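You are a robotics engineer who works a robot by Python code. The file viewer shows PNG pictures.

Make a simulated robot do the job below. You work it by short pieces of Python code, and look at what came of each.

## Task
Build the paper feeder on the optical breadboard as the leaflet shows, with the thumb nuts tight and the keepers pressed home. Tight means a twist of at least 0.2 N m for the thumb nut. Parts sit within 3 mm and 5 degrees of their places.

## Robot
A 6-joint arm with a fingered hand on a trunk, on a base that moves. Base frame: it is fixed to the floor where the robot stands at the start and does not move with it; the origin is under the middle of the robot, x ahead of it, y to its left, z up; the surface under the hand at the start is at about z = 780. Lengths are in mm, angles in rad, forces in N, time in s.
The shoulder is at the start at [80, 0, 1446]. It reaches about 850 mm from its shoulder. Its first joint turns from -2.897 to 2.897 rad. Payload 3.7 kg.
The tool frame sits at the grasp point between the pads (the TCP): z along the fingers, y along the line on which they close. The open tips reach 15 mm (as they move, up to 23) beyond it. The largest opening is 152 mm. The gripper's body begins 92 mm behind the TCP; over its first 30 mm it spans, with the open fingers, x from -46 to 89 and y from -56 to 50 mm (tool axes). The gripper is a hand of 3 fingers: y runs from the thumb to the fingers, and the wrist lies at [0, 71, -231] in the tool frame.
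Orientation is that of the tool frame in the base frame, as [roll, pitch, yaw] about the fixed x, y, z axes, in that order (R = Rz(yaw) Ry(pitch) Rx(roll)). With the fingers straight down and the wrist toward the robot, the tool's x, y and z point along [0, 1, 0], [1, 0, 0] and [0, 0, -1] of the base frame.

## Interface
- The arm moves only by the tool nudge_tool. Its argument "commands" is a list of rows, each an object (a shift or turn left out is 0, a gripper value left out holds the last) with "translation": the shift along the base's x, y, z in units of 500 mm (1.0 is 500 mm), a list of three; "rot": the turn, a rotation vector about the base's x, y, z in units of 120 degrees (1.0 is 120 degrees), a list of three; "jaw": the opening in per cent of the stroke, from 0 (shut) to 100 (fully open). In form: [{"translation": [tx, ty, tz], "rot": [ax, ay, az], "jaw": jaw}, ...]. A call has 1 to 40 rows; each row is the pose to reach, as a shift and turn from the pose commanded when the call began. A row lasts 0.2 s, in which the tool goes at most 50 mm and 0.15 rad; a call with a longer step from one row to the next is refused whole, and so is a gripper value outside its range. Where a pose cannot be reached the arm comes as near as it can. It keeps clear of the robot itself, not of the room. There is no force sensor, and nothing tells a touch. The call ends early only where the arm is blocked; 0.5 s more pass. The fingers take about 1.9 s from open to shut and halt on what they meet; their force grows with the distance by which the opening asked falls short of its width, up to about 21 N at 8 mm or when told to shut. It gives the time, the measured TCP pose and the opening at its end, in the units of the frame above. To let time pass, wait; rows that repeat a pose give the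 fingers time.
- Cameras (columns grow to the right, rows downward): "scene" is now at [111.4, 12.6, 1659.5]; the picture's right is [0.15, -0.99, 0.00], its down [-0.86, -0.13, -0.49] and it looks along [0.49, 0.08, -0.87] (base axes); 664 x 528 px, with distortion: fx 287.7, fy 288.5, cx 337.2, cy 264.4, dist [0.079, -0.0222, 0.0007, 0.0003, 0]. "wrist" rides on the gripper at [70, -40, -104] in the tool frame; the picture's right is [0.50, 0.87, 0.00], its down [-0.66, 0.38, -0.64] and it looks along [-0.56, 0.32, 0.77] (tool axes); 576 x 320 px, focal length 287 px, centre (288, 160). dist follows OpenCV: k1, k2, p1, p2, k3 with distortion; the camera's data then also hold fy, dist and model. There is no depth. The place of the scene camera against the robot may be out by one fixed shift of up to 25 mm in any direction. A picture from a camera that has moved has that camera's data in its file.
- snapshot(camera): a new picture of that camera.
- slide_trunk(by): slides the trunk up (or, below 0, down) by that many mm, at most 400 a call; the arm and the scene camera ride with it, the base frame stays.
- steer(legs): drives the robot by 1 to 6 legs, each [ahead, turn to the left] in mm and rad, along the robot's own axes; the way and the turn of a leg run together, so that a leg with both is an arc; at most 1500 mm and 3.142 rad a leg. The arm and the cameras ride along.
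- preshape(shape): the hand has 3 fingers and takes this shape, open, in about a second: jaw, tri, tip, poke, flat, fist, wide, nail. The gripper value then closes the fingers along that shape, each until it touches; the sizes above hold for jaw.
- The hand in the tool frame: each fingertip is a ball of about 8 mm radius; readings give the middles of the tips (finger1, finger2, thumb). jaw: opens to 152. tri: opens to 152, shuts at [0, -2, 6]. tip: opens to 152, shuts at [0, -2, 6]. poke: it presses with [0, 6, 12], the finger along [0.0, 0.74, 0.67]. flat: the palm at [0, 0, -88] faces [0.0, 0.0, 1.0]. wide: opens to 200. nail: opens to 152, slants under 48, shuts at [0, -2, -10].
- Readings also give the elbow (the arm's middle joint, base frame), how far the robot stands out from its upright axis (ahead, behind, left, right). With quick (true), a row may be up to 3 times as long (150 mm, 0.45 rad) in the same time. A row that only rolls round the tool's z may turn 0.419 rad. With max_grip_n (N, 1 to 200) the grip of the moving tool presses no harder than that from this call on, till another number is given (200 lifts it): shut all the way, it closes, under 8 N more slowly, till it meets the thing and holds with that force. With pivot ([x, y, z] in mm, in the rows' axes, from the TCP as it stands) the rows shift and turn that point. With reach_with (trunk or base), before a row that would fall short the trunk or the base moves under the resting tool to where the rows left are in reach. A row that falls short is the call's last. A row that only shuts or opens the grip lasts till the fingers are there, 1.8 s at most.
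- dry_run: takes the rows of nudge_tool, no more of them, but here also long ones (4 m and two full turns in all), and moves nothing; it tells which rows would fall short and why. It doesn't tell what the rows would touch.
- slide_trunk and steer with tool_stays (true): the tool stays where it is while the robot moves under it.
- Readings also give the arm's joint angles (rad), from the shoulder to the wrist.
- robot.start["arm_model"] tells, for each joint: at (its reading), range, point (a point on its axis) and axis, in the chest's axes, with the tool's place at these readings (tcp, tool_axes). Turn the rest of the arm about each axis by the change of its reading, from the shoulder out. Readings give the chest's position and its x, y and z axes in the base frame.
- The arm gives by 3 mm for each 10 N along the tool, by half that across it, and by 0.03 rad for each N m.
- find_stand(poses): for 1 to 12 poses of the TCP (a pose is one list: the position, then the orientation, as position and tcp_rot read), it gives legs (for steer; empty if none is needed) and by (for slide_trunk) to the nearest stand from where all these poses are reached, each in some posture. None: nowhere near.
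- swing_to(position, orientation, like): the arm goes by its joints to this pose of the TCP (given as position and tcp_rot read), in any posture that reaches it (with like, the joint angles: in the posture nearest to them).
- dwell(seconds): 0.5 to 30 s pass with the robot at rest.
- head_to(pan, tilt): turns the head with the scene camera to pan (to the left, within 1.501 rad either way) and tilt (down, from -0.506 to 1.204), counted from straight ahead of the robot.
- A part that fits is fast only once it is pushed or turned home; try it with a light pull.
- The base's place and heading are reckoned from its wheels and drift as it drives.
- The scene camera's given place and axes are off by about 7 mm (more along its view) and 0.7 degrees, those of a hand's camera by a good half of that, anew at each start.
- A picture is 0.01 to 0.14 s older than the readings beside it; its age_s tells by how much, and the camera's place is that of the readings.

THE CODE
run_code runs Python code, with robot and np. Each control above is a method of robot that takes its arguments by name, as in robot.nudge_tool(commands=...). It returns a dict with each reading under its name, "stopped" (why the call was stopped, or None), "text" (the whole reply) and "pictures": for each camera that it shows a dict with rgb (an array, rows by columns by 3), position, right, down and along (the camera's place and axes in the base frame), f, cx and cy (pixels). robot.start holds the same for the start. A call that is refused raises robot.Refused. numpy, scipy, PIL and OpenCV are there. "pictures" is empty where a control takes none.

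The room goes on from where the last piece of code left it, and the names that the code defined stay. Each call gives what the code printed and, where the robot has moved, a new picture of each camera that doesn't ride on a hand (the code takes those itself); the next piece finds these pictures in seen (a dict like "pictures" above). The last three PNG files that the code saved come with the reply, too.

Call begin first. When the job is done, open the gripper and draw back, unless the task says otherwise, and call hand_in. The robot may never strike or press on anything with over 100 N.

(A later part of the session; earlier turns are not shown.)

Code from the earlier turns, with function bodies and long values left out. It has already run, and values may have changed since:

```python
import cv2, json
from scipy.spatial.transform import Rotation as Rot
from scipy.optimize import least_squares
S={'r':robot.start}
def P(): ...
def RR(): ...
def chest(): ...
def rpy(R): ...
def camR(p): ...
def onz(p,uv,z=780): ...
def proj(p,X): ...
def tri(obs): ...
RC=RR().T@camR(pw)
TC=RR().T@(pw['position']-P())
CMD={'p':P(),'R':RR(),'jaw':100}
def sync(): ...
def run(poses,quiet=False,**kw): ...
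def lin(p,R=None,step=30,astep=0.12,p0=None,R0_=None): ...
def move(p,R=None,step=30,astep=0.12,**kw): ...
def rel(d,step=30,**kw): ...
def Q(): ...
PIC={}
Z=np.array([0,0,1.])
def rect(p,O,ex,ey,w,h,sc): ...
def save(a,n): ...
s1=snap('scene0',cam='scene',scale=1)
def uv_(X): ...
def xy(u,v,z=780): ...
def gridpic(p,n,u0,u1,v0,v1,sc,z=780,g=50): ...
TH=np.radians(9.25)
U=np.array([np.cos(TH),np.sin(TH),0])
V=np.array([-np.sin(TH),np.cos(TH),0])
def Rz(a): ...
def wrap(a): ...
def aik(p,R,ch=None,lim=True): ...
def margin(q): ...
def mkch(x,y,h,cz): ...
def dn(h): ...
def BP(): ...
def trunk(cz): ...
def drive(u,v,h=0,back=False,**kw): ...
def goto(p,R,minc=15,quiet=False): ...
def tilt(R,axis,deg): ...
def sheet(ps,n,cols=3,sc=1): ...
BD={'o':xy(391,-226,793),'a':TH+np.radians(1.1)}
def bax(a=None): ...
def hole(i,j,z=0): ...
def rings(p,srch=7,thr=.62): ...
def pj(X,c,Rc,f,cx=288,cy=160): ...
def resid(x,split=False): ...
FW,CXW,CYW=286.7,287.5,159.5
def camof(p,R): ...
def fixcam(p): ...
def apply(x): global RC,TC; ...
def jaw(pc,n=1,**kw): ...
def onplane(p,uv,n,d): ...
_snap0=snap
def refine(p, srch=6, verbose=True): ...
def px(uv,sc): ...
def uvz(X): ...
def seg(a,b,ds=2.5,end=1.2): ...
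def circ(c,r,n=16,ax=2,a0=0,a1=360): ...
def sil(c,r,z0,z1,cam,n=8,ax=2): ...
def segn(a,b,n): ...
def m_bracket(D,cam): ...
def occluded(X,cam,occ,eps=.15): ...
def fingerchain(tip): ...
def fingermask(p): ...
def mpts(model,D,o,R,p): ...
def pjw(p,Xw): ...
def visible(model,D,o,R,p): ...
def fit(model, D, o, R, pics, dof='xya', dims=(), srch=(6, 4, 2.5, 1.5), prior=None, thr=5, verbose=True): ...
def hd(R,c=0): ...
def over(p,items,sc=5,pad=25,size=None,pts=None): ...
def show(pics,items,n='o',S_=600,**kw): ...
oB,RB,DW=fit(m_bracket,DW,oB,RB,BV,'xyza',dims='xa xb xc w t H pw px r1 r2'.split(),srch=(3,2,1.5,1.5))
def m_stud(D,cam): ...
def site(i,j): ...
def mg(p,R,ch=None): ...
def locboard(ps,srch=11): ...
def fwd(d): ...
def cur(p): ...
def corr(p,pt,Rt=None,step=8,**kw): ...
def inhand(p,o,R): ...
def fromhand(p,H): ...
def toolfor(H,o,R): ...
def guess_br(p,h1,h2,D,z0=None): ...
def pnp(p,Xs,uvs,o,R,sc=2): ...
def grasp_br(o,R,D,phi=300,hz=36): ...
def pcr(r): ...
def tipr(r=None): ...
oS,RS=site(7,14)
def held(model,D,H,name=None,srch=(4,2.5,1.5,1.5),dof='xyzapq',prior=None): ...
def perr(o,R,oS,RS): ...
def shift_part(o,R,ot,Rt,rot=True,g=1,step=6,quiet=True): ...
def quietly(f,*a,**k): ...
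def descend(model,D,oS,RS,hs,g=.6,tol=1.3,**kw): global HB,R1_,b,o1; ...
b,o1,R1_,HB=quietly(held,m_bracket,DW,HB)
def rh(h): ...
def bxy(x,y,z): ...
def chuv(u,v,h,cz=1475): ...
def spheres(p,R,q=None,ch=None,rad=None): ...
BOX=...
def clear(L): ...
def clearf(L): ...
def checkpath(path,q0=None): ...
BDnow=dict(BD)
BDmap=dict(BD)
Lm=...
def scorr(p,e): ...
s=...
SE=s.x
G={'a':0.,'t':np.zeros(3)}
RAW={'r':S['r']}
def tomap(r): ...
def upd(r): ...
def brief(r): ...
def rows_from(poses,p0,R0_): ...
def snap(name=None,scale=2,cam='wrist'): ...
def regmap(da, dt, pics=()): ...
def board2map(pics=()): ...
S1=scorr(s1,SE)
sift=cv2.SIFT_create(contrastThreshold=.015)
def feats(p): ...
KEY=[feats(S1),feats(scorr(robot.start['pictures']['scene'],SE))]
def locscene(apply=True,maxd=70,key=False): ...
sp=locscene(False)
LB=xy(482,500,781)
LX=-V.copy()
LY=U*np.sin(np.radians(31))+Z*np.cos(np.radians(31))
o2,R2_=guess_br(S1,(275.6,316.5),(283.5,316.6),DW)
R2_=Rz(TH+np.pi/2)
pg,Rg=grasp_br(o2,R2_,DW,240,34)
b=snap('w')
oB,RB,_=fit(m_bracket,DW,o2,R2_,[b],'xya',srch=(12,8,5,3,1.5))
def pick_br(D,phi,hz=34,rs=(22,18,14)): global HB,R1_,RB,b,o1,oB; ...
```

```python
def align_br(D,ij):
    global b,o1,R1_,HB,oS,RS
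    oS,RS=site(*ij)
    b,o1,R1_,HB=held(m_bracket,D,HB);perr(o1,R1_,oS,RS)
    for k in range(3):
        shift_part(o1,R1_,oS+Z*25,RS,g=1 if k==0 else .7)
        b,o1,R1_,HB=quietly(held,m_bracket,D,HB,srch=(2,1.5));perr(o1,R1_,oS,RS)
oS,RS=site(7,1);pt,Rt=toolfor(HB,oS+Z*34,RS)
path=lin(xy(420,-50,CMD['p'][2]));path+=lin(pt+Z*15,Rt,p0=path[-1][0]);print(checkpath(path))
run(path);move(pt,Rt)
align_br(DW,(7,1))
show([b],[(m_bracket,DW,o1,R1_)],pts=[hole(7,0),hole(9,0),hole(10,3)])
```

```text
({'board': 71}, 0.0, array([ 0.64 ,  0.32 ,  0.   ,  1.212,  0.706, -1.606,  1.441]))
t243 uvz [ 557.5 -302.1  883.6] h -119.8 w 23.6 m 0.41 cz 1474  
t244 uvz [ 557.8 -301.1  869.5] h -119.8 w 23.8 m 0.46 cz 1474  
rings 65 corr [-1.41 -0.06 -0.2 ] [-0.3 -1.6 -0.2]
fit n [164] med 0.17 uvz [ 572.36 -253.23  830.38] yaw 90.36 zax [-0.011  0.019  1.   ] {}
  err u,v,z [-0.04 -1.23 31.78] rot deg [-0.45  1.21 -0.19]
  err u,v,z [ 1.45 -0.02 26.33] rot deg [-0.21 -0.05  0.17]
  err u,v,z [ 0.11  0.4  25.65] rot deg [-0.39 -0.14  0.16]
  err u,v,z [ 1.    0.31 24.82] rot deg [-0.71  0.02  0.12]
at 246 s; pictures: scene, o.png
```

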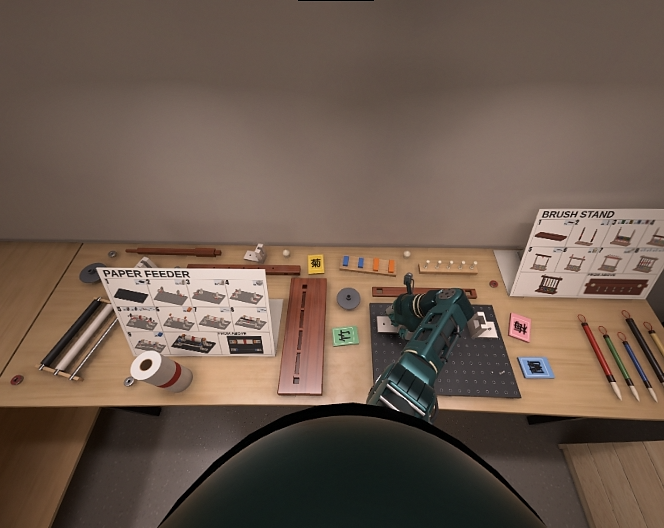

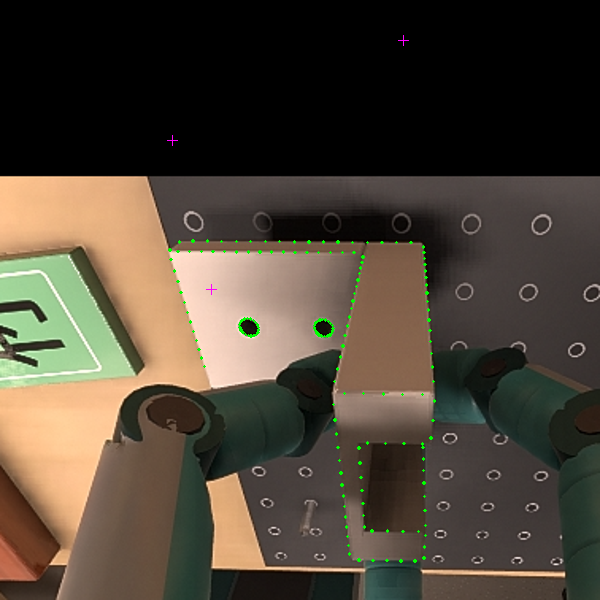

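```python
ok=descend(m_bracket,DW,oS,RS,[23.5,22,20,17,14,11,8.5,6,3,1,-1],g=.5,tol=2)
snap('w');
```

```text
23.5 slip [-0.  0.  0.] lag [ 0.4  0.2 -0.6]  err u,v,z [ 0.17  0.32 23.41] rot deg [-0.62  0.03  0.11]
22 slip [-0.  -0.2 -0.3] lag [-0.5  0.1 -0.4]  err u,v,z [-0.67  0.35 22.48] rot deg [-0.69 -0.23  0.11]
20 slip [-0.  -0.  -0.1] lag [-0.5  0.  -0.2]  err u,v,z [-0.36  0.17 20.37] rot deg [-0.64 -0.28  0.12]
17 slip [ 0.2 -0.1 -0. ] lag [ 0.2 -0.2 -0.2]  err u,v,z [ 0.66 -0.25 16.96] rot deg [-1.18 -0.22  0.21]
14 slip [ 0.1 -0.1 -0. ] lag [ 0.4 -0.4 -0.8]  err u,v,z [ 0.67 -0.36 13.53] rot deg [-1.43 -0.28  0.24]
11 slip [ 0.1 -0.  -0. ] lag [-0.3  0.3 -0.3]  err u,v,z [-0.24  0.63 11.46] rot deg [-1.38 -0.23  0.15]
8.5 slip [ 0.  -0.   0.1] lag [-0.4  0.5 -1. ]  err u,v,z [-0.09  0.51  7.81] rot deg [-1.43 -0.24  0.14]
6 slip [-0.1 -0.1 -0.2] lag [-0.4 -0.2 -0.5]  err u,v,z [-0.27 -0.26  6.72] rot deg [-1.22 -0.47  0.13]
3 slip [0.2 0.2 0.3] lag [-0.6  0.6 -1. ]  err u,v,z [-0.18  0.33  2.07] rot deg [-1.44 -0.06  0.15]
1 slip [-0.1  0.  -0.1] lag [-0.7  0.7 -0.2]  err u,v,z [-0.17  0.32  1.84] rot deg [-1.24 -0.1   0.14]
-1 slip [-0.7  0.  -0.4] lag [-0.1  0.1  0.8]  err u,v,z [-0.25 -0.21  0.42] rot deg [-0.22 -0.4   0.15]
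at 254 s; pictures: scene, w.png
```

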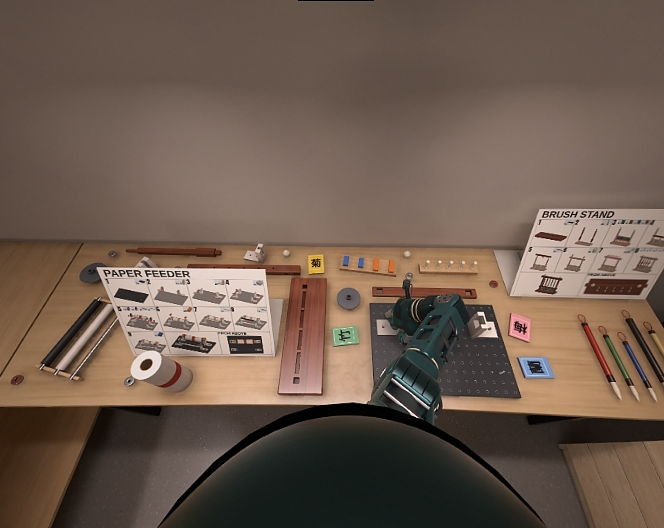

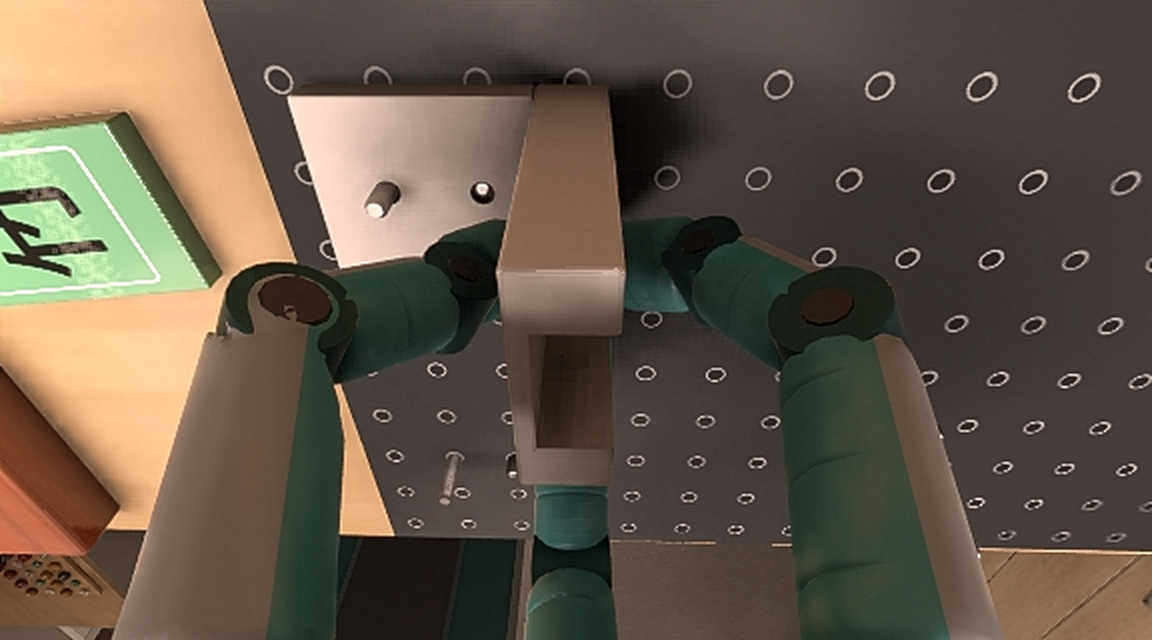

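```python
def release_br():
    jaw(22,2);jaw(34,2);rel([0,0,75],15)
release_br();b=refine(snap());o2,R2_,_=fit(m_bracket,DW,oS,RS,[b],'xyzapq',srch=(2,1.5));perr(o2,R2_,oS,RS)
BOX['wL']=(547,598,-312,-292,883)
HELD=[]
_sph1=spheres
def spheres(p,R,q=None,ch=None,rad=None): return _sph1(p,R,q,ch,rad)+[(p+R@a,r) for a,r in HELD]
def standsearch(poses,us=range(100,321,30),vs=range(-500,641,40),czs=(1475,1440,1400,1360),h=0,skip=('table',),top=4,rad=32):
    res=[];pc=np.mean([p for p,_ in poses],0)
    for u in us:
      for v in vs:
        if np.hypot(u-400,v-790)<350 or abs(v-pc@V)>520: continue
        for cz in czs:
            ch=chuv(u,v,h,cz);m=9;qs=[]
            for p,R in poses:
                bq=[q for q in aik(p,R,ch) if q[5]<0]
                if not bq: m=-1;break
                m=min(m,margin(bq[0]));qs.append(bq[0])
            if m<.05 or np.abs(np.diff(qs,axis=0)).max()>1.5: continue
            cs=[clear(spheres(p,R,q,ch,rad)) for (p,R),q in zip(poses,qs)];cm={k:min(c[k] for c in cs) for k in cs[0] if k not in skip}
            big={k:x for k,x in cm.items() if k in('leaf','wall','roll','brushleaf','strut')}
            res.append((min(min(big.values()),60)+min(m,.25)*100,u,v,cz,round(m,2),{k:x for k,x in cm.items() if x<50}))
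    res.sort(key=lambda a:-a[0]);return res[:top]
DN=dict(xa=19.3,xb=-39.6,xc=-57.5,w=19,t=9.75,H=72,pw=5.3,px=-43.6,pd=45,r1=3.15,r2=3.1)
o3,R3=guess_br(PIC['a3'],px((587,285),2),px((610,300),2),DN);print(uvz(o3),hd(R3))
o4,R4=guess_br(PIC['a1'],px((820,208),2),px((835,233),2),DN);print(uvz(o4),hd(R4))
o3,R3,D2=fit(m_bracket,DN,o3,R3,[PIC['a3']],'xya',dims=['w','H','pw'],srch=(3,2,1.5));o4,R4,D3=fit(m_bracket,DN,o4,R4,[PIC['a1']],'xya',dims=['w','H','pw'],srch=(3,2,1.5))
sheet([over(PIC['a3'],[(m_bracket,D2,o3,R3)],500,8),over(PIC['a1'],[(m_bracket,D3,o4,R4)],500,8)],'o',2)
for o,R in((o3,R3),(o4,R4)):
  for phi in(0,60,120,180,240,300):
    pg,Rg=grasp_br(o,R,DN,phi,34);print(phi,round(hd(Rg,1)),standsearch([(pg,Rg),(pg+Z*80,Rg)],us=(220,260,290,310),top=2))
```

```text
t259 uvz [ 557.9 -300.9  910.2] h -119.8 w 52.5 m 0.31 cz 1474  
rings 64 corr [-1.46  0.08  0.21] [-0.9 -0.8 -0.8]
fit n [183] med 0.1 uvz [ 572.05 -252.19  798.15] yaw 90.81 zax [-0.005 -0.002  1.   ] {}
  err u,v,z [-0.34 -0.19 -0.46] rot deg [-0.3  -0.06  0.25]
hole dist 24.483432769791037
[848.5   221.131 780.6  ] 77.92800541893978
hole dist 24.568942890206504
[791.473 595.655 780.6  ] 67.42285061529164
fit n [206] med 0.21 uvz [848.82 221.59 780.6 ] yaw 78.28 zax [0. 0. 1.] {'w': 18.55, 'H': 69.55, 'pw': 5.34}
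fit n [209] med 0.17 uvz [790.93 596.14 780.6 ] yaw 68.61 zax [0. 0. 1.] {'w': 18.86, 'H': 70.25, 'pw': 5.15}
0 -12 []
60 48 []
120 108 [(39.0, 220, 140, 1360, np.float64(0.38), {'leaf': 28, 'wall': 14, 'knob2': 19, 'barA': -6}), (39.0, 220, 180, 1360, np.float64(0.44), {'leaf': 15, 'wall': 14, 'knob2': 19, 'barA': -6})]
180 168 [(6.0, 220, -20, 1360, np.float64(0.38), {'leaf': 15, 'wall': -19, 'knob2': 34, 'barA': 14}), (6.0, 220, 20, 1360, np.float64(0.44), {'leaf': -4, 'wall': -19, 'knob2': 34, 'barA': 14})]
240 -132 [(-16.0, 220, -60, 1360, np.float64(0.4), {'leaf': 14, 'wall': -41, 'knob2': 19, 'barA': -6}), (-16.0, 220, -20, 1360, np.float64(0.46), {'leaf': -2, 'wall': -41, 'knob2': 19, 'barA': -6})]
300 -72 [(-5.0, 290, -20, 1360, np.float64(0.27), {'leaf': 24, 'wall': -30, 'knob2': 34, 'barA': 14}), (-5.0, 310, -100, 1360, np.float64(0.35), {'leaf': 46, 'wall': -30, 'knob2': 34, 'barA': 14})]
0 -21 []
60 39 []
120 99 [(np.float64(69.55685188364578), 260, 460, 1440, np.float64(0.25), {'leaf': 45, 'barB': 4, 'barC': 38}), (np.float64(67.90148512197298), 260, 420, 1440, np.float64(0.23), {'leaf': 45, 'barB': 4, 'barC': 38})]
180 159 [(53.0, 220, 460, 1475, np.float64(0.42), {'leaf': 28, 'barB': 11, 'barC': 24}), (np.float64(42.16197582641594), 290, 260, 1440, np.float64(0.24), {'leaf': 18, 'barB': 11, 'barC': 24})]
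240 -141 [(23.0, 220, 380, 1475, np.float64(0.34), {'leaf': -2, 'wall': 28, 'barB': 4, 'barC': 38}), (19.0, 220, 420, 1475, np.float64(0.44), {'leaf': -6, 'wall': 28, 'barB': 4, 'barC': 38})]
300 -81 [(52.0, 220, 300, 1360, np.float64(0.27), {'leaf': 28, 'wall': 27, 'barB': 11, 'barC': 24}), (52.0, 220, 420, 1400, np.float64(0.36), {'leaf': 28, 'wall': 27, 'barB': 11, 'barC': 24})]
at 259 s; pictures: scene, o.png
```

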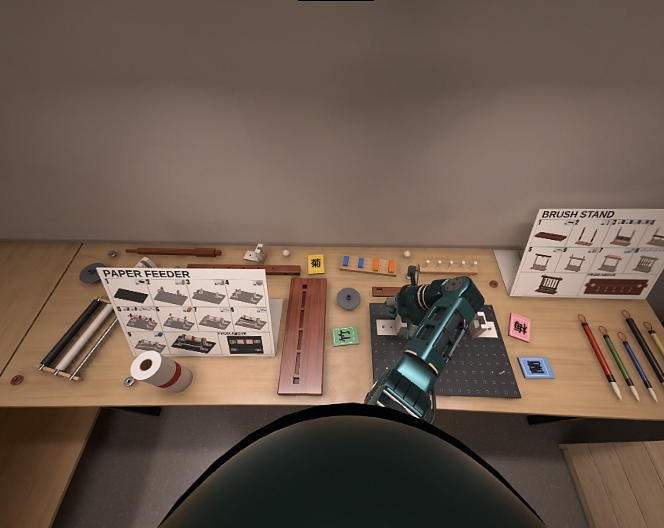

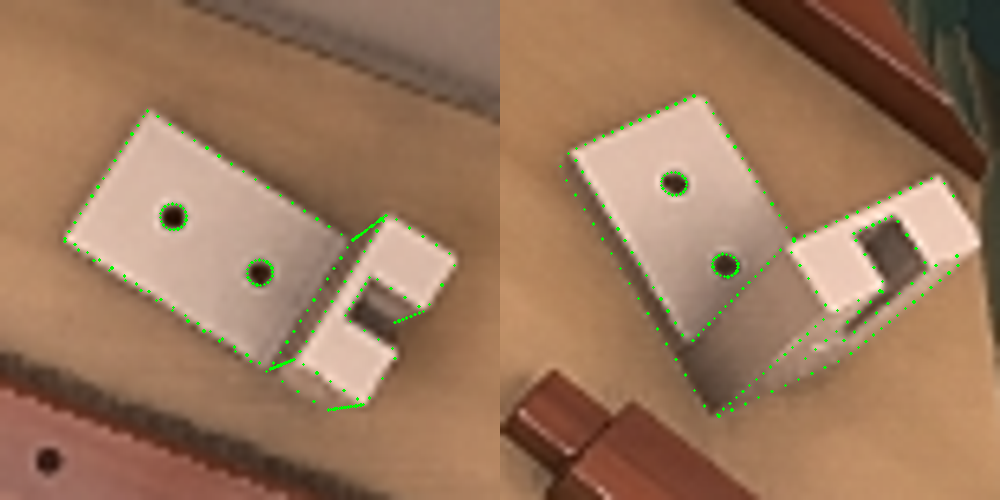

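```python
DN.update(w=18.8,H=70,pw=5.3)
for tl in(0,6):
    pg,Rg=grasp_br(o3,R3,DN,120,48);Rg=tilt(Rg,V,-tl)
    for x in standsearch([(pg,Rg),(pg+Z*70,Rg),(pg+Z*110-V*120-U*30,Rg),(pg+Z*110-V*280-U*80,Rg)],us=range(200,321,20),vs=range(-200,300,30),czs=(1440,1420,1400,1380,1360,1340),top=5): print(tl,x)
```

```text
0 (39.0, 200, 160, 1340, np.float64(0.36), {'leaf': 25, 'wall': 14, 'knob2': 26, 'barA': 8})
0 (39.0, 200, 190, 1340, np.float64(0.4), {'leaf': 18, 'wall': 14, 'knob2': 26, 'barA': 8})
0 (39.0, 200, 220, 1360, np.float64(0.27), {'leaf': 43, 'wall': 14, 'knob2': 26, 'barA': 8})
0 (39.0, 200, 220, 1340, np.float64(0.44), {'leaf': 15, 'wall': 14, 'knob2': 26, 'barA': 8})
0 (39.0, 200, 250, 1360, np.float64(0.3), {'leaf': 41, 'wall': 14, 'knob2': 26, 'barA': 8})
6 (44.0, 200, 100, 1360, np.float64(0.37), {'leaf': 23, 'wall': 19, 'knob2': 27, 'barA': 4})
6 (44.0, 200, 160, 1380, np.float64(0.42), {'leaf': 24, 'wall': 19, 'knob2': 27, 'barA': 4})
6 (44.0, 220, 40, 1360, np.float64(0.27), {'leaf': 27, 'wall': 19, 'knob2': 27, 'barA': 4})
6 (44.0, 220, 70, 1380, np.float64(0.32), {'leaf': 34, 'wall': 19, 'knob2': 27, 'barA': 4})
6 (44.0, 220, 130, 1400, np.float64(0.44), {'leaf': 29, 'wall': 19, 'knob2': 27, 'barA': 4})
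at 259 s; pictures: none, as the robot has not moved
```

```python
def sweep(legs):
    x,y,a=BP();c,C=chest();pl=C.T@(P()-c);Rl=C.T@RR();q=Q();out={};col=1e9
    for d,t in legs:
        n=int(max(abs(d)/40,abs(t)/.08))+1
        for k in range(n):
            a+=t/n/2;x+=d/n*np.cos(a);y+=d/n*np.sin(a);a+=t/n/2;ch=mkch(x,y,a,c[2])
            cl=clear(spheres(ch[0]+ch[1]@pl,ch[1]@Rl,q,ch));bu,bv=uv_([x,y])
            cs=np.array([uv_(ch[0]+ch[1]@[cx,cy,0]) for cx,cy in[(-30,115),(-30,-115),(-268,100),(-268,-100)]])
            cl['column']=round(min(352-cs[:,0].max(),845-cs[:,1].max()));cl['leg']=round(min(np.hypot(bu-400,bv-790)-30,940-bv)-304)
            for kk,vv in cl.items(): out[kk]=min(out.get(kk,1e9),vv)
    return {k:v for k,v in out.items() if v<90}
def legs_to(u,v,h,back=False):
    x,y,a=BP();t=xy(u,v)[:2]-[x,y];d=np.linalg.norm(t);legs=[]
    if d>8:
        b_=np.arctan2(t[1],t[0])+(np.pi if back else 0);legs+=[[0,float(wrap(b_-a))],[float(-d if back else d),0]];a=b_
    if h is not None: legs.append([0,float(wrap(np.radians(h)+TH-a))])
    return [l for l in legs if abs(l[0])>1 or abs(l[1])>.01]
def drive(u,v,h=0,back=False,minc=30,loc=True):
    legs=legs_to(u,v,h,back);c=sweep(legs)
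    if c and min(c.values())<minc: print('NOT DRIVEN',c);return None
    r=upd(robot.steer(legs=legs));sync();print(c,r['stopped'] or '',end=' ')
    if loc: locscene()
    print('base',uv_(BP()).round(0),round(np.degrees(BP()[2]-TH),1));return r
def gopath(path,minc=8,skip=(),**kw):
    c,e,_=checkpath(path);cc={k:v for k,v in c.items() if k not in skip}
    if e>0 or(cc and min(cc.values())<minc): print('NOT RUN',c,e);return None
    return run(path,**kw)
def gl(p,R=None,step=30,astep=.12,**kw): return gopath(lin(p,R,step,astep),**kw)
rel([0,0,60]);
print([(r_,z,mg(bxy(r_,0,z),rh(140))) for r_ in(400,450,500) for z in(1100,1130,1160)])
goto(bxy(450,0,1130),rh(145))
drive(215,170,0)
```

```text
t260 uvz [ 557.1 -300.3  969.4] h -119.8 w 52.5 m 0.15 cz 1474  
[(400, 1100, 0.06), (400, 1130, -0.05), (400, 1160, -0.15), (450, 1100, 0.12), (450, 1130, 0.03), (450, 1160, -0.07), (500, 1100, 0.2), (500, 1130, 0.11), (500, 1160, 0.03)]
t270 uvz [ 564.6 -121.9 1130.8] h 145.3 w 52.6 m 0.05 cz 1474  
{'leaf': 76, 'column': 38}  loc: inl 158 / 461 vspan -765.0 743.0 shift [-1.  -0.2] turn -0.13
base [220. 168.] -0.2
at 278 s; pictures: scene
```

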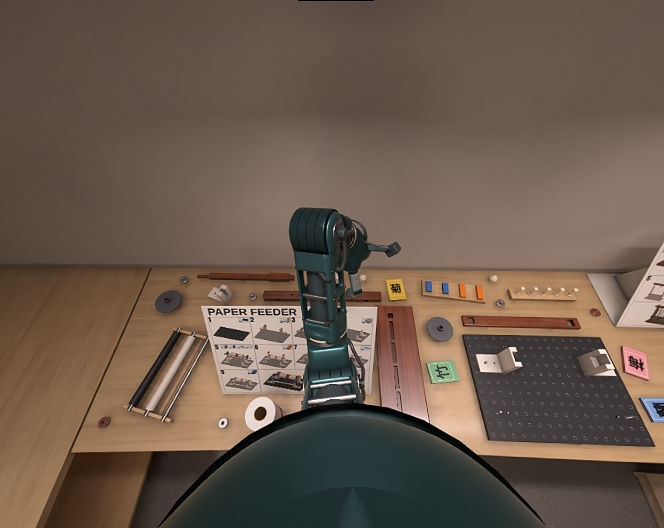

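```python
def trunkcheck(cz):
    c,C=chest();o={}
    for z in np.linspace(c[2],cz,5):
        d=Z*(z-c[2])
        for k,v in clear(spheres(P()+d,RR(),Q(),(c+d,C))).items(): o[k]=min(o.get(k,1e9),v)
    return {k:v for k,v in o.items() if v<80}
def gtrunk(cz,minc=15):
    c=trunkcheck(cz)
    if c and min(c.values())<minc: print('NO TRUNK',c);return False
    trunk(cz);return True
if gl(xy(805,170,1110),dn(125)) and gl(xy(812,170,1040),dn(115)) and gtrunk(1385):
    b=snap('w');print(clear(spheres(P(),RR(),Q())))
    o3,R3,D2=fit(m_bracket,DN,o3,R3,[b],'xya',dims=['w','H','pw'],srch=(8,5,3,1.5));show([b],[(m_bracket,D2,o3,R3)])
```

```text
t280 uvz [ 804.3  171.4 1111. ] h 125.1 w 52.6 m 0.25 cz 1475  
t281 uvz [ 812.6  169.1 1040.6] h 115.0 w 52.6 m 0.37 cz 1474  
t283 uvz [811.1 170.3 952.4] h 115.0 w 52.6 m 0.37 cz 1384  
{'leaf': 54, 'table': 157, 'wall': 36, 'plank': 172, 'board': 399, 'wR': 641, 'brushleaf': 753, 'pins': 520, 'knob1': 474, 'knob2': 120, 'strut': 88, 'barA': 125, 'barB': 154, 'barC': 187, 'barD': 391, 'wL': 440, 'roll': 154}
fit n [190] med 0.18 uvz [848.76 223.22 780.6 ] yaw 77.91 zax [0. 0. 1.] {'w': 18.61, 'H': 70.8, 'pw': 5.21}
at 283 s; pictures: scene, w.png, o.png
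```

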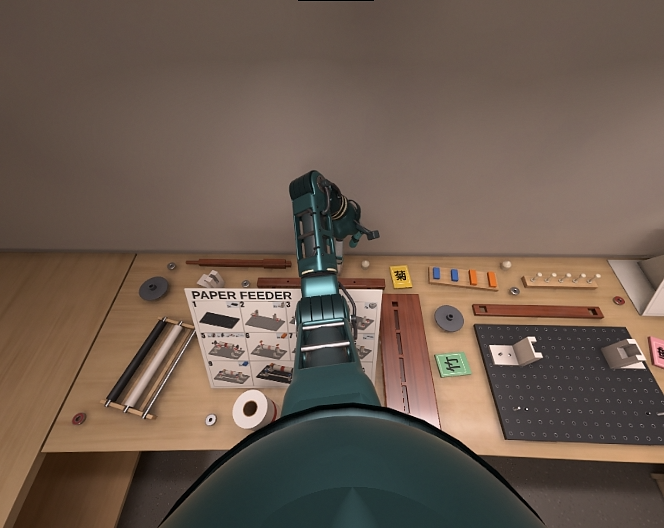

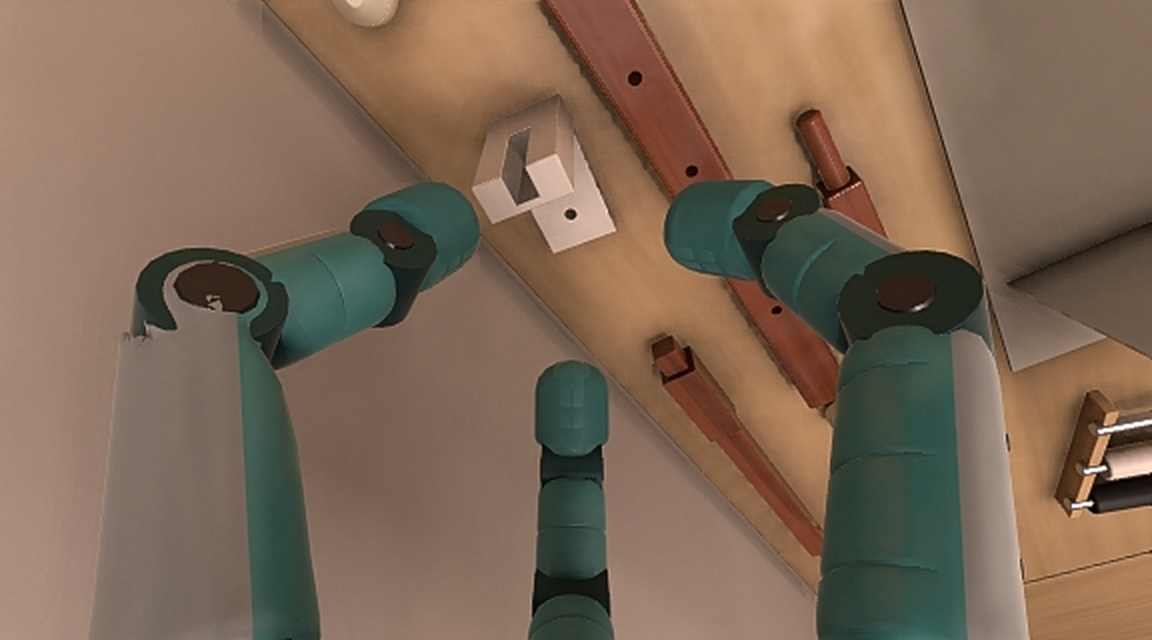

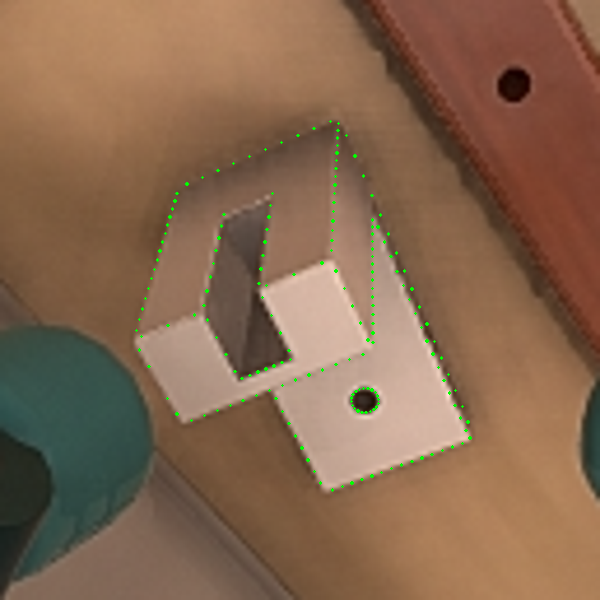

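```python
for a_ in[(610,373),(553,351),(667,394)]: X,e=tri([(b,px((635,78),2)),(PIC['a3'],px(a_,2))]);print(uvz(X).round(0),e)
DN.update(H=70.5)
oB,RB=o3,R3
pg,Rg=grasp_br(oB,RB,DN,120,48);Rg=tilt(Rg,V,-3);jaw(28)
print(checkpath(lin(pg+Z*60,Rg)+lin(pg,Rg,p0=pg+Z*60,R0_=Rg)))
```

```text
[783. 176. 812.] [array([-0.3,  0.1]), array([-0.1,  0.1])]
[789. 227. 654.] [array([ 5.6, -1.7]), array([ 2.2, -2.7])]
[779. 146. 910.] [array([-9.8,  4.5]), array([-2.1,  3.4])]
({'leaf': 27, 'table': 38, 'wall': 17, 'knob2': 29, 'barA': 6}, 0.0, array([-0.161,  0.783,  0.   ,  0.52 , -0.748, -1.229, -1.476]))
at 284 s; pictures: scene
```

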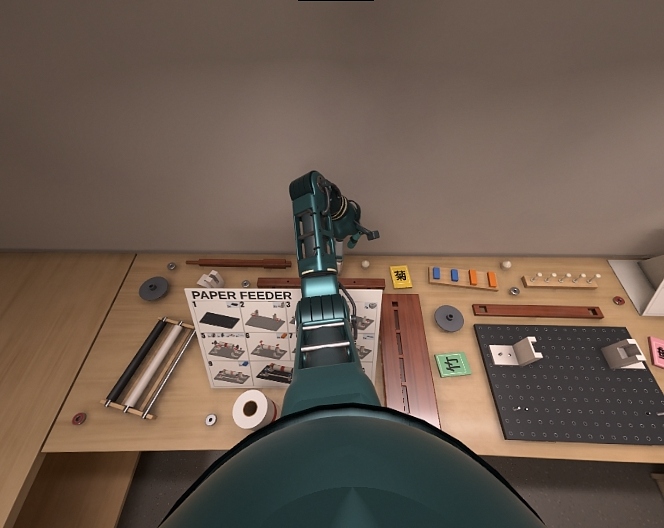

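```python
def pick_br(D,phi,hz=34,rs=(22,18,14),tl=0,op=28):
    global oB,RB,b,o1,R1_,HB
    def gr(): pg,Rg=grasp_br(oB,RB,D,phi,hz);return pg,tilt(Rg,V,-tl)
    pg,Rg=gr();up=D['H']-hz+22;jaw(op)
    if not gl(pg+Z*up,Rg,quiet=True): return False
    b=snap();oB,RB,_=fit(m_bracket,D,oB,RB,[b],'xya',srch=(5,3,1.5));pg,Rg=gr()
    if not gl(pg,Rg,12,minc=3,quiet=True): return False
    b=snap();oB,RB,_=fit(m_bracket,D,oB,RB,[b],'xya',srch=(5,3,1.5));pg,Rg=gr()
    print('err',(pg-cur(b)[0]).round(1));corr(b,pg,Rg)
    for r_ in rs: jaw(pcr(r_),2);print(tipr())
    b=snap('w');o1,R1_,_=fit(m_bracket,D,oB,RB,[b],'xyzapq',srch=(6,4,2.5,1.5,1.5));HB=inhand(b,o1,R1_)
    show([b],[(m_bracket,D,o1,R1_)]);return True
ok=pick_br(DN,120,52,tl=3)
```

```text
fit n [140] med 0.12 uvz [848.4  224.07 780.6 ] yaw 78.28 zax [0. 0. 1.] {}
fit n [139] med 0.18 uvz [849.52 224.46 780.6 ] yaw 78.19 zax [0. 0. 1.] {}
err [ 0.4 -0.2  1. ]
t287 uvz [832.2 178.  840.1] h 108.3 w 42.5 m 0.55 cz 1384  
[[21.6, 7.0], [20.9, 5.7], [22.6, 6.3]]
[[15.6, 4.8], [14.8, 5.3], [16.9, 4.6]]
[[14.5, 3.5], [13.7, 4.2], [16.9, 4.1]]
fit n [100] med 0.12 uvz [852.69 221.59 782.3 ] yaw 75.36 zax [ 0.014 -0.006  1.   ] {}
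at 291 s; pictures: scene, w.png, o.png
```

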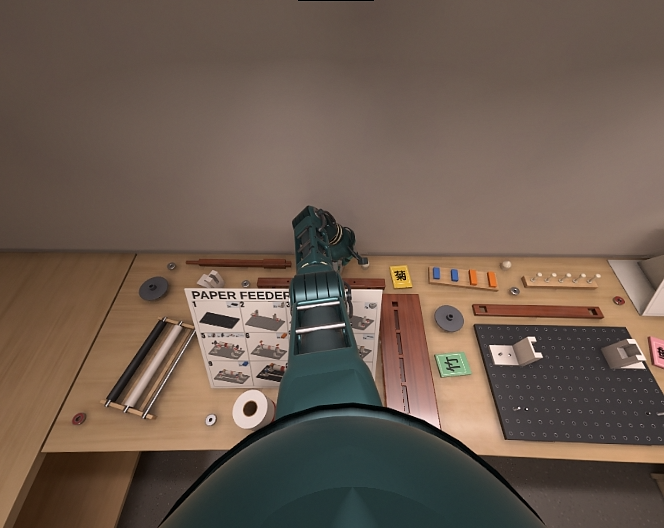

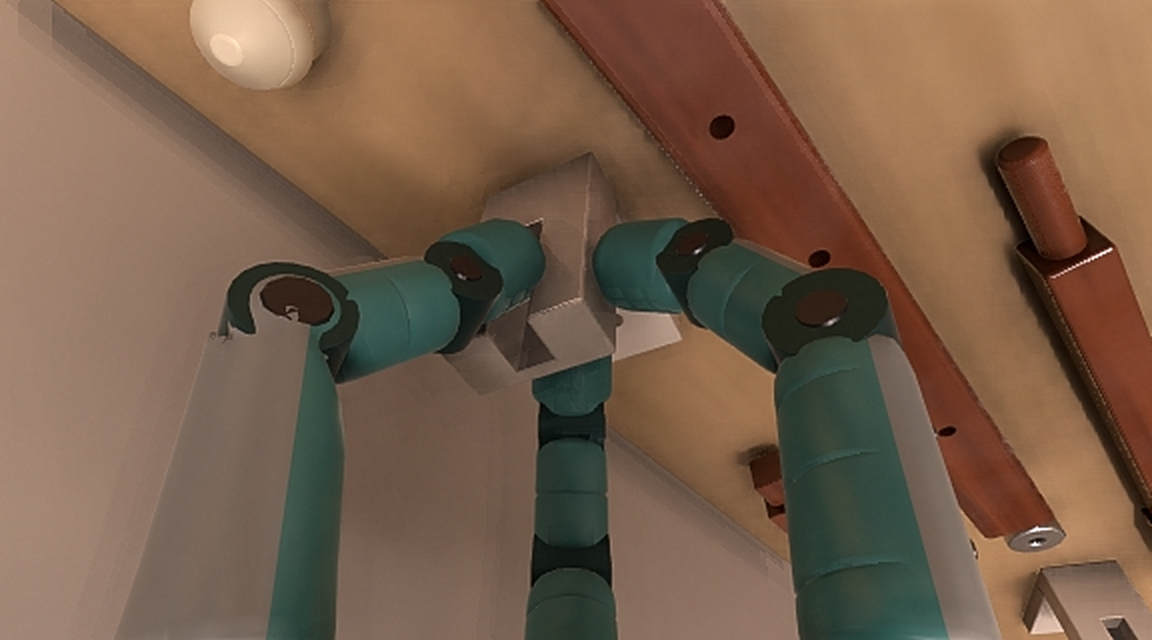

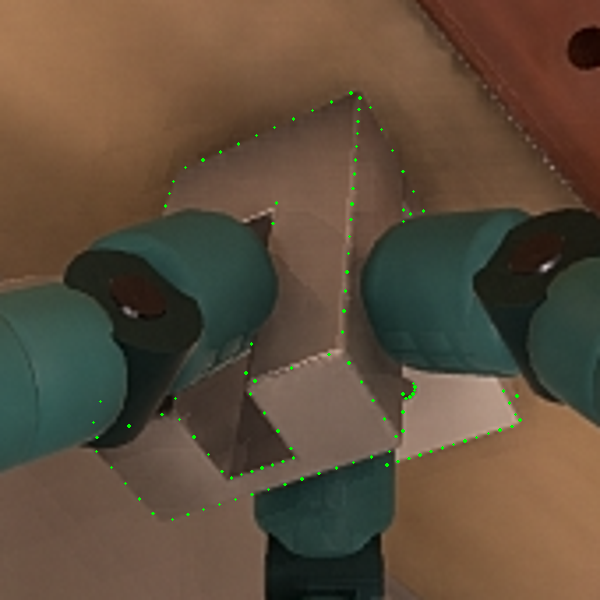

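```python
def held_br(D): HELD[:]=[(HB[0]+HB[1]@np.array(a),r) for a,r in[((5,0,8),0),((15,15,2),3),((15,-15,2),3),((-53,15,2),3),((-53,-15,2),3),((-20,15,2),3),((-20,-15,2),3)]]
rel([0,0,8],4);rel(-U*3+Z*45,15);held_br(DN)
b,o1,R1_,HB=held(m_bracket,DN,HB)
if gl(xy(805,170,1000),dn(120)) and gtrunk(1475) and gl(xy(790,170,1140),dn(135)) and gl(bxy(500,0,1150),rh(145)):
    print(sweep(legs_to(72,-350,0,True)),sweep(legs_to(72,-350,0,False)))
```

```text
t291 uvz [831.5 178.6 846.5] h 108.3 w 23.2 m 0.62 cz 1384  
t293 uvz [826.7 178.5 891.9] h 108.3 w 22.2 m 0.53 cz 1384  
few rings 0
fit n [106] med 0.18 uvz [847.97 221.61 833.68] yaw 75.32 zax [0.005 0.003 1.   ] {}
t294 uvz [804.8 169.9 998.3] h 120.2 w 22.4 m 0.27 cz 1384  
t296 uvz [ 804.2  169.4 1089.6] h 120.1 w 21.9 m 0.27 cz 1473  
t297 uvz [ 790.3  170.2 1141.8] h 135.0 w 21.9 m 0.21 cz 1473  
t298 uvz [ 717.1  162.9 1153.8] h 144.7 w 22.6 m 0.07 cz 1473  
{'leaf': 53, 'column': 30} {'leaf': 71, 'column': -37}
at 298 s; pictures: scene
```

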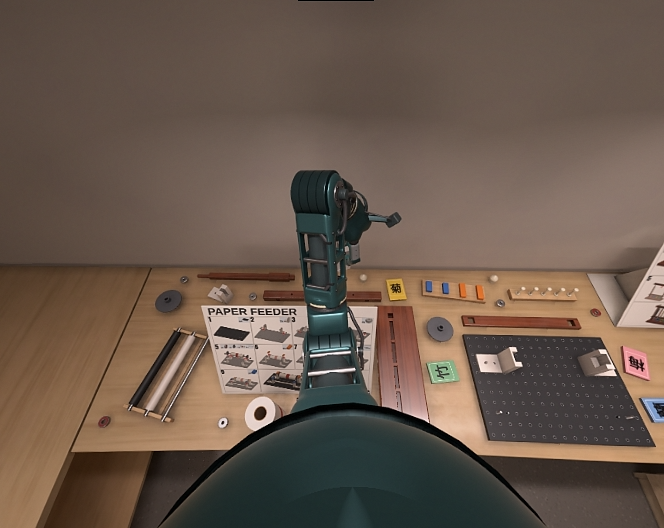

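```python
def steer(legs,minc=30):
    c=sweep(legs)
    if c and min(c.values())<minc: print('NOT DRIVEN',c);return None
    r=upd(robot.steer(legs=[[float(a),float(b)] for a,b in legs]));sync()
    if r['stopped']: print('STOP',r['stopped'])
    return r
def travel(u,v,h=0,lane=110,minc=30):
    bu,bv=uv_(BP());a=BP()[2]-TH
    if abs(v-bv)>25:
        if bu>lane+40:
            if not steer([[-(bu-lane)/np.cos(a),0]],minc): return False
        uu=min(u,lane);vv=v-(u-uu)*np.tan(np.radians(h));opts=[]
        for back in(False,True):
            legs=legs_to(uu,vv,h,back);c=sweep(legs);opts.append((min(list(c.values())+[60])-sum(abs(l[1]) for l in legs),legs))
        if not steer(max(opts,key=lambda a:a[0])[1],minc): return False
        locscene()
    bu,bv=uv_(BP());a=BP()[2]-TH
    legs=[]
    if abs(wrap(np.radians(h)-a))>.05: legs.append([0,wrap(np.radians(h)-a)])
    if abs(u-bu)>12: legs.append([(u-bu)/np.cos(np.radians(h)),0])
    if legs:
        if not steer(legs,minc): return False
        locscene()
    print('base',uv_(BP()).round(0),round(np.degrees(BP()[2]-TH),1));return True
def onboard(ps=None):
    ps=ps or [snap()];locboard(ps,9);board2map(ps);return ps[0]
if travel(72,-370):
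    oT=xy(470,-400,798.6);RT=Rz(TH+np.radians(90));pt,Rt=toolfor(HB,oT+Z*60,RT)
    if goto(pt+Z*60,Rt): move(pt,Rt);onboard();b,o1,R1_,HB=held(m_bracket,DN,HB,'w');perr(o1,R1_,oT,RT)
```

```text
loc: inl 174 / 520 vspan -1006.0 856.0 shift [ 3.4 -4.7] turn -1.13
loc: inl 159 / 501 vspan -1011.0 845.0 shift [-0.1 -0.4] turn 0.01
base [  71. -366.] 0.2
t314 uvz [ 458.9 -447.4  978.2] h 123.0 w 22.4 m 0.47 cz 1473  
t315 uvz [ 458.4 -445.3  918.2] h 123.0 w 22.5 m 0.67 cz 1473  
board shift [-3.2 -0.2 -0. ] 0.12 rings [56] med 0.03
rings 56 corr [ 0.04  0.06 -0.42] [-0.4  1.6 -0. ]
fit n [95] med 0.19 uvz [ 473.72 -400.35  859.2 ] yaw 86.19 zax [0.013 0.031 0.999] {}
  err u,v,z [ 3.72 -0.35 60.6 ] rot deg [ 0.98  1.67 -3.82]
at 315 s; pictures: scene, w.png
```

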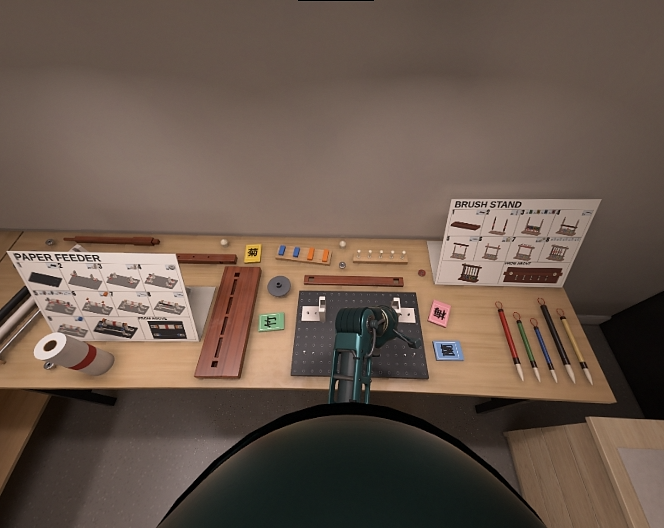

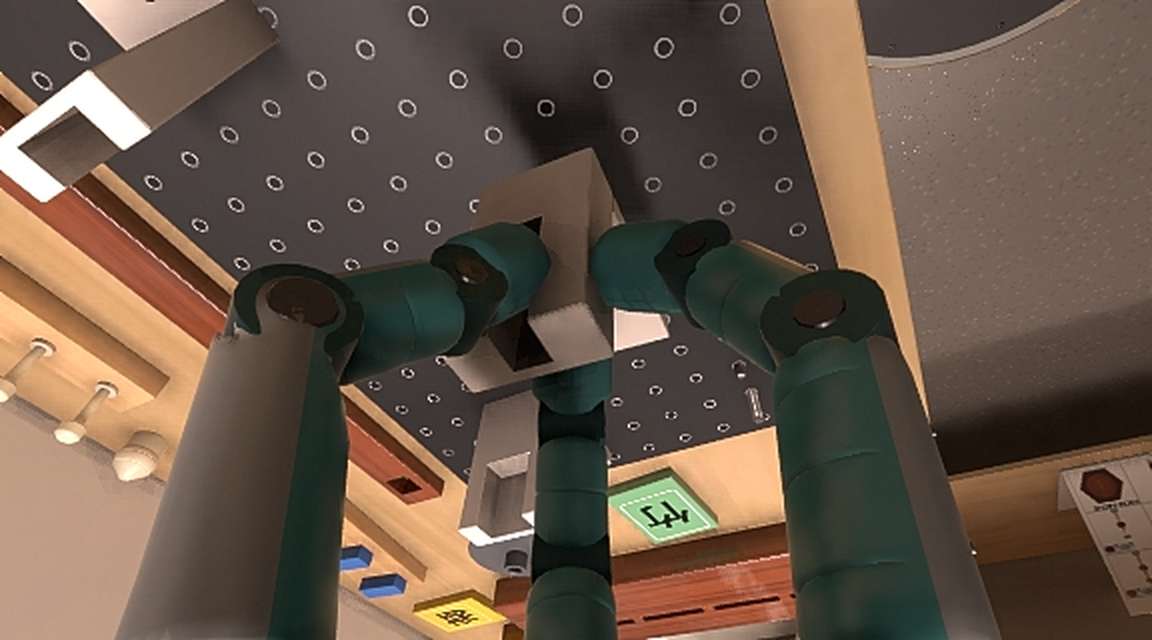

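```python
def setdown_br(D,oT,RT):
    global b,o1,R1_,HB
    shift_part(o1,R1_,oT+Z*10,RT,step=15);b,o1,R1_,HB=quietly(held,m_bracket,D,HB);perr(o1,R1_,oT,RT)
    shift_part(o1,R1_,oT-Z*.8,RT,step=3);jaw(20,2);jaw(32,2);HELD.clear();rel([0,0,50],15)
setdown_br(DN,oT,RT)
oB,RB=oT,RT
for phi in(0,60,240,300):
    pg,Rg=grasp_br(oB,RB,DN,phi,21);ps,Rs=grasp_br(*site(2,1),DN,phi,21)
    print(phi,round(hd(Rg,1)),[mg(pg+Z*h,Rg) for h in(0,80)],[mg(ps+Z*h,Rs) for h in(0,50)],clearf(spheres(ps,Rs)[18:]))
```

```text
err u,v,z [-1.03 -0.88  9.68] rot deg [ 0.33 -0.28 -0.01]
t321 uvz [ 462.1 -448.6  906.9] h 126.7 w 48.6 m 0.69 cz 1473  
0 0 [0.03, -0.31] [-0.02, -0.24] 73
60 60 [0.33, 0.06] [0.12, -0.07] 61
240 -120 [0.59, 0.35] [0.88, 0.73] 35
300 -60 [0.15, -0.16] [0.27, 0.1] 61
at 321 s; pictures: scene
```

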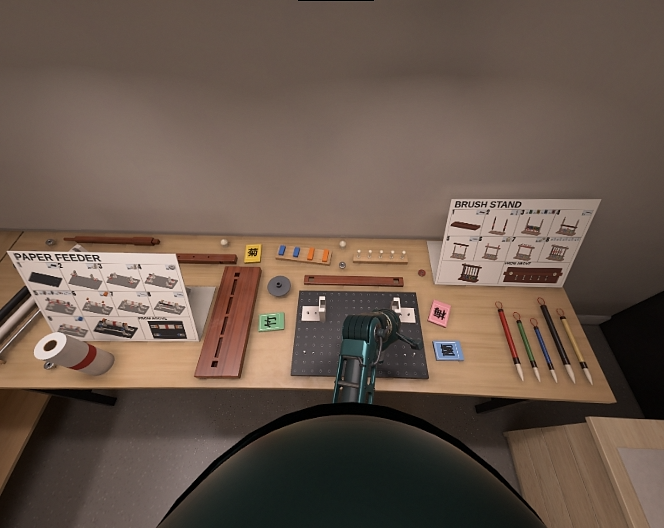

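```python
rel([0,0,60]);BOX['tmp']=(450,490,-460,-438,871)
pg,Rg=grasp_br(oB,RB,DN,240,21)
if goto(pg+Z*120,Rg):
    del BOX['tmp'];b=refine(snap());oB,RB,D2=fit(m_bracket,DN,oB,RB,[b],'xya',dims=['w','H','pw'],srch=(6,4,2,1.5))
    ok=pick_br(DN,240,21.5)
```

```text
t322 uvz [ 462.1 -447.7  965.2] h 126.6 w 48.6 m 0.49 cz 1473  
t331 uvz [ 460.2 -450.1  947.6] h -120.0 w 48.6 m 0.22 cz 1473  
rings 46 corr [-0.32  0.96 -0.04] [ 1.5 -0.8  0.3]
fit n [74] med 0.39 uvz [ 473.72 -397.43  798.6 ] yaw 90.34 zax [0. 0. 1.] {'w': 18.91, 'H': 73.46, 'pw': 8.09}
fit n [62] med 0.21 uvz [ 475.43 -399.31  798.6 ] yaw 91.97 zax [0. 0. 1.] {}
fit n [61] med 0.24 uvz [ 474.64 -399.46  798.6 ] yaw 91.88 zax [0. 0. 1.] {}
err [ 0.6  1.1 -2.5]
t335 uvz [ 469.5 -448.8  825.6] h -118.3 w 41.7 m 0.58 cz 1473  
[[23.4, 5.7], [22.0, 5.5], [23.2, 5.8]]
[[18.3, 4.5], [15.6, 3.6], [16.8, 5.4]]
[[15.7, 4.5], [14.6, 3.9], [15.9, 5.1]]
fit n [118] med 0.16 uvz [ 475.75 -400.69  799.28] yaw 92.35 zax [0.034 0.009 0.999] {}
at 339 s; pictures: scene, w.png, o.png
```

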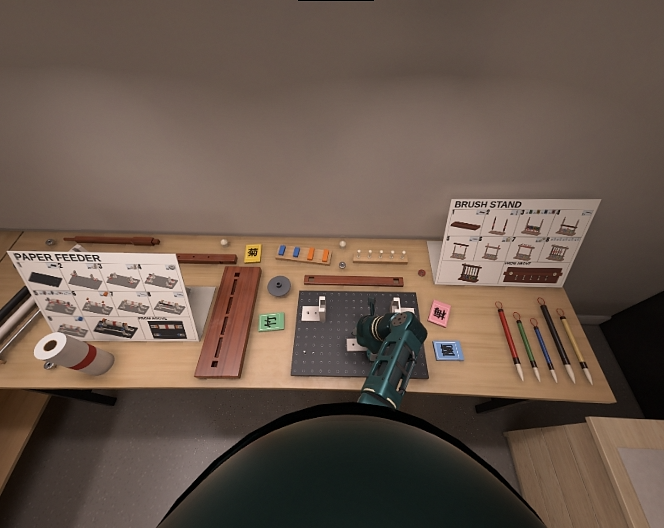

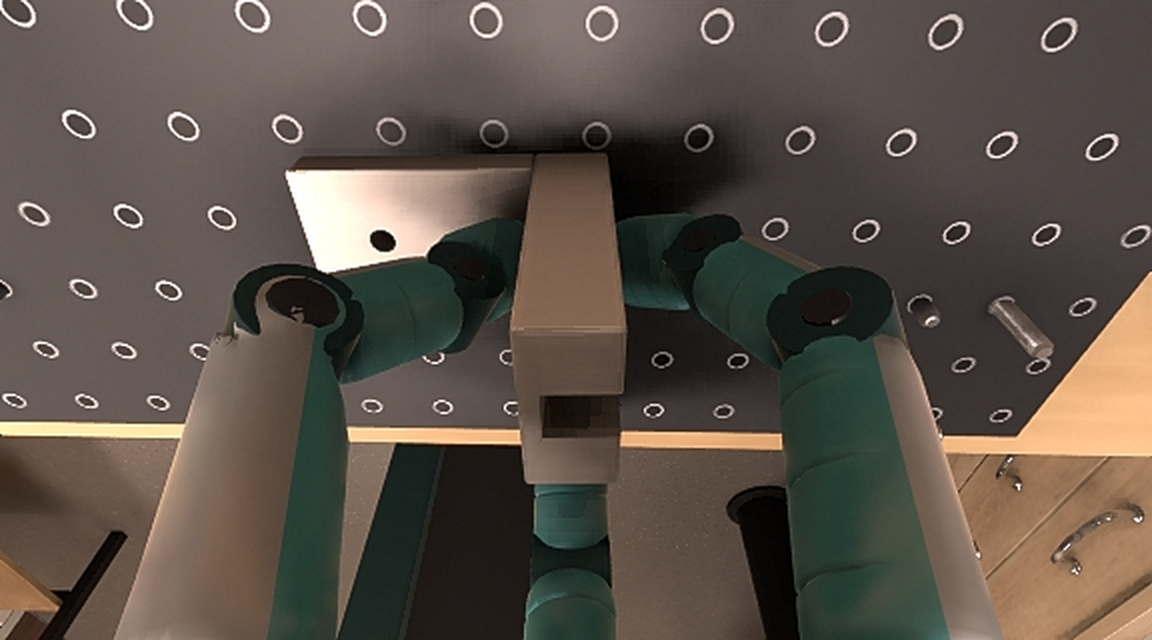

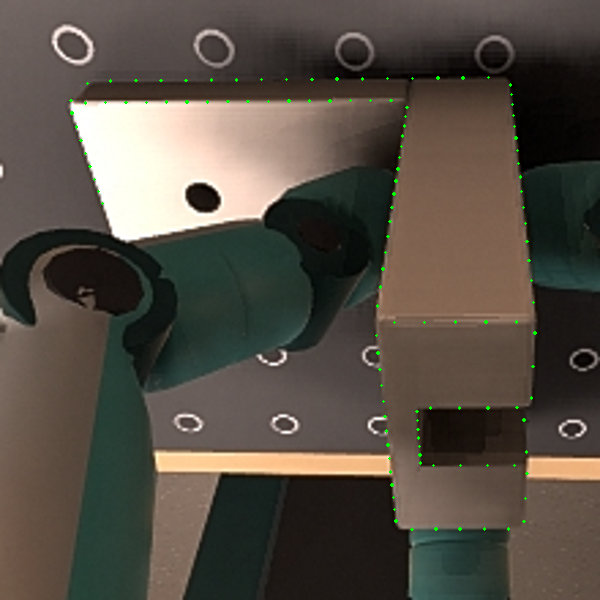

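```python
def fingermask(p):
    if 'fm' in p: return p['fm']
    m=np.zeros((320,576),np.uint8);ct=camof(np.zeros(3),np.eye(3));dep=np.full((320,576),1e4,'f4')
    for tip in p['tips']:
        ch=fingerchain(tip)
        for (a,ra),(b,rb) in zip(ch[:-1],ch[1:]):
            for t in np.linspace(0,1,12):
                c=a+(b-a)*t;z=(c-TC)@RC[:,2];uv=pj(c[None],TC,RC,FW,CXW,CYW)[0];m[:]=0
                cv2.circle(m,(int(uv[0]),int(uv[1])),int((ra+(rb-ra)*t-1.5-2.5*np.sin(np.pi*t)*(ra==11))*FW/z),1,-1);dep[m>0]=np.minimum(dep[m>0],z)
    p['fm']=dep;return dep
rel([0,0,8],4);rel([0,0,32],15)
oS,RS=site(2,1);pt,Rt=toolfor(HB,oS+Z*34,RS)
if gl(pt,Rt):
    align_br(DN,(2,1))
    im=b['rgb'].copy();im[fingermask(b)<1e3]//=2;save(cv2.resize(im,None,fx=2,fy=2),'w');show([b],[(m_bracket,DN,o1,R1_)])
```

```text
t340 uvz [ 469.  -448.   832.3] h -118.3 w 22.2 m 0.55 cz 1473  
t341 uvz [ 468.8 -448.3  864.5] h -118.3 w 22.4 m 0.45 cz 1473  
t342 uvz [ 436.7 -302.8  858.2] h -120.0 w 21.8 m 0.81 cz 1473  
rings 25 corr [-0.26  0.86 -0.16] [-0.1 -0.7  1.1]
fit n [136] med 0.18 uvz [ 445.76 -254.18  831.77] yaw 90.76 zax [-0.     0.012  1.   ] {}
  err u,v,z [-1.64 -0.97 33.17] rot deg [0.09 0.66 0.2 ]
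  err u,v,z [-1.39  0.1  25.85] rot deg [-0.18  0.11  0.16]
  err u,v,z [ 0.13 -0.02 24.33] rot deg [-0.21  0.18 -0.34]
  err u,v,z [-0.62  0.21 25.15] rot deg [-0.1   0.13  0.18]
at 344 s; pictures: scene, w.png, o.png
```

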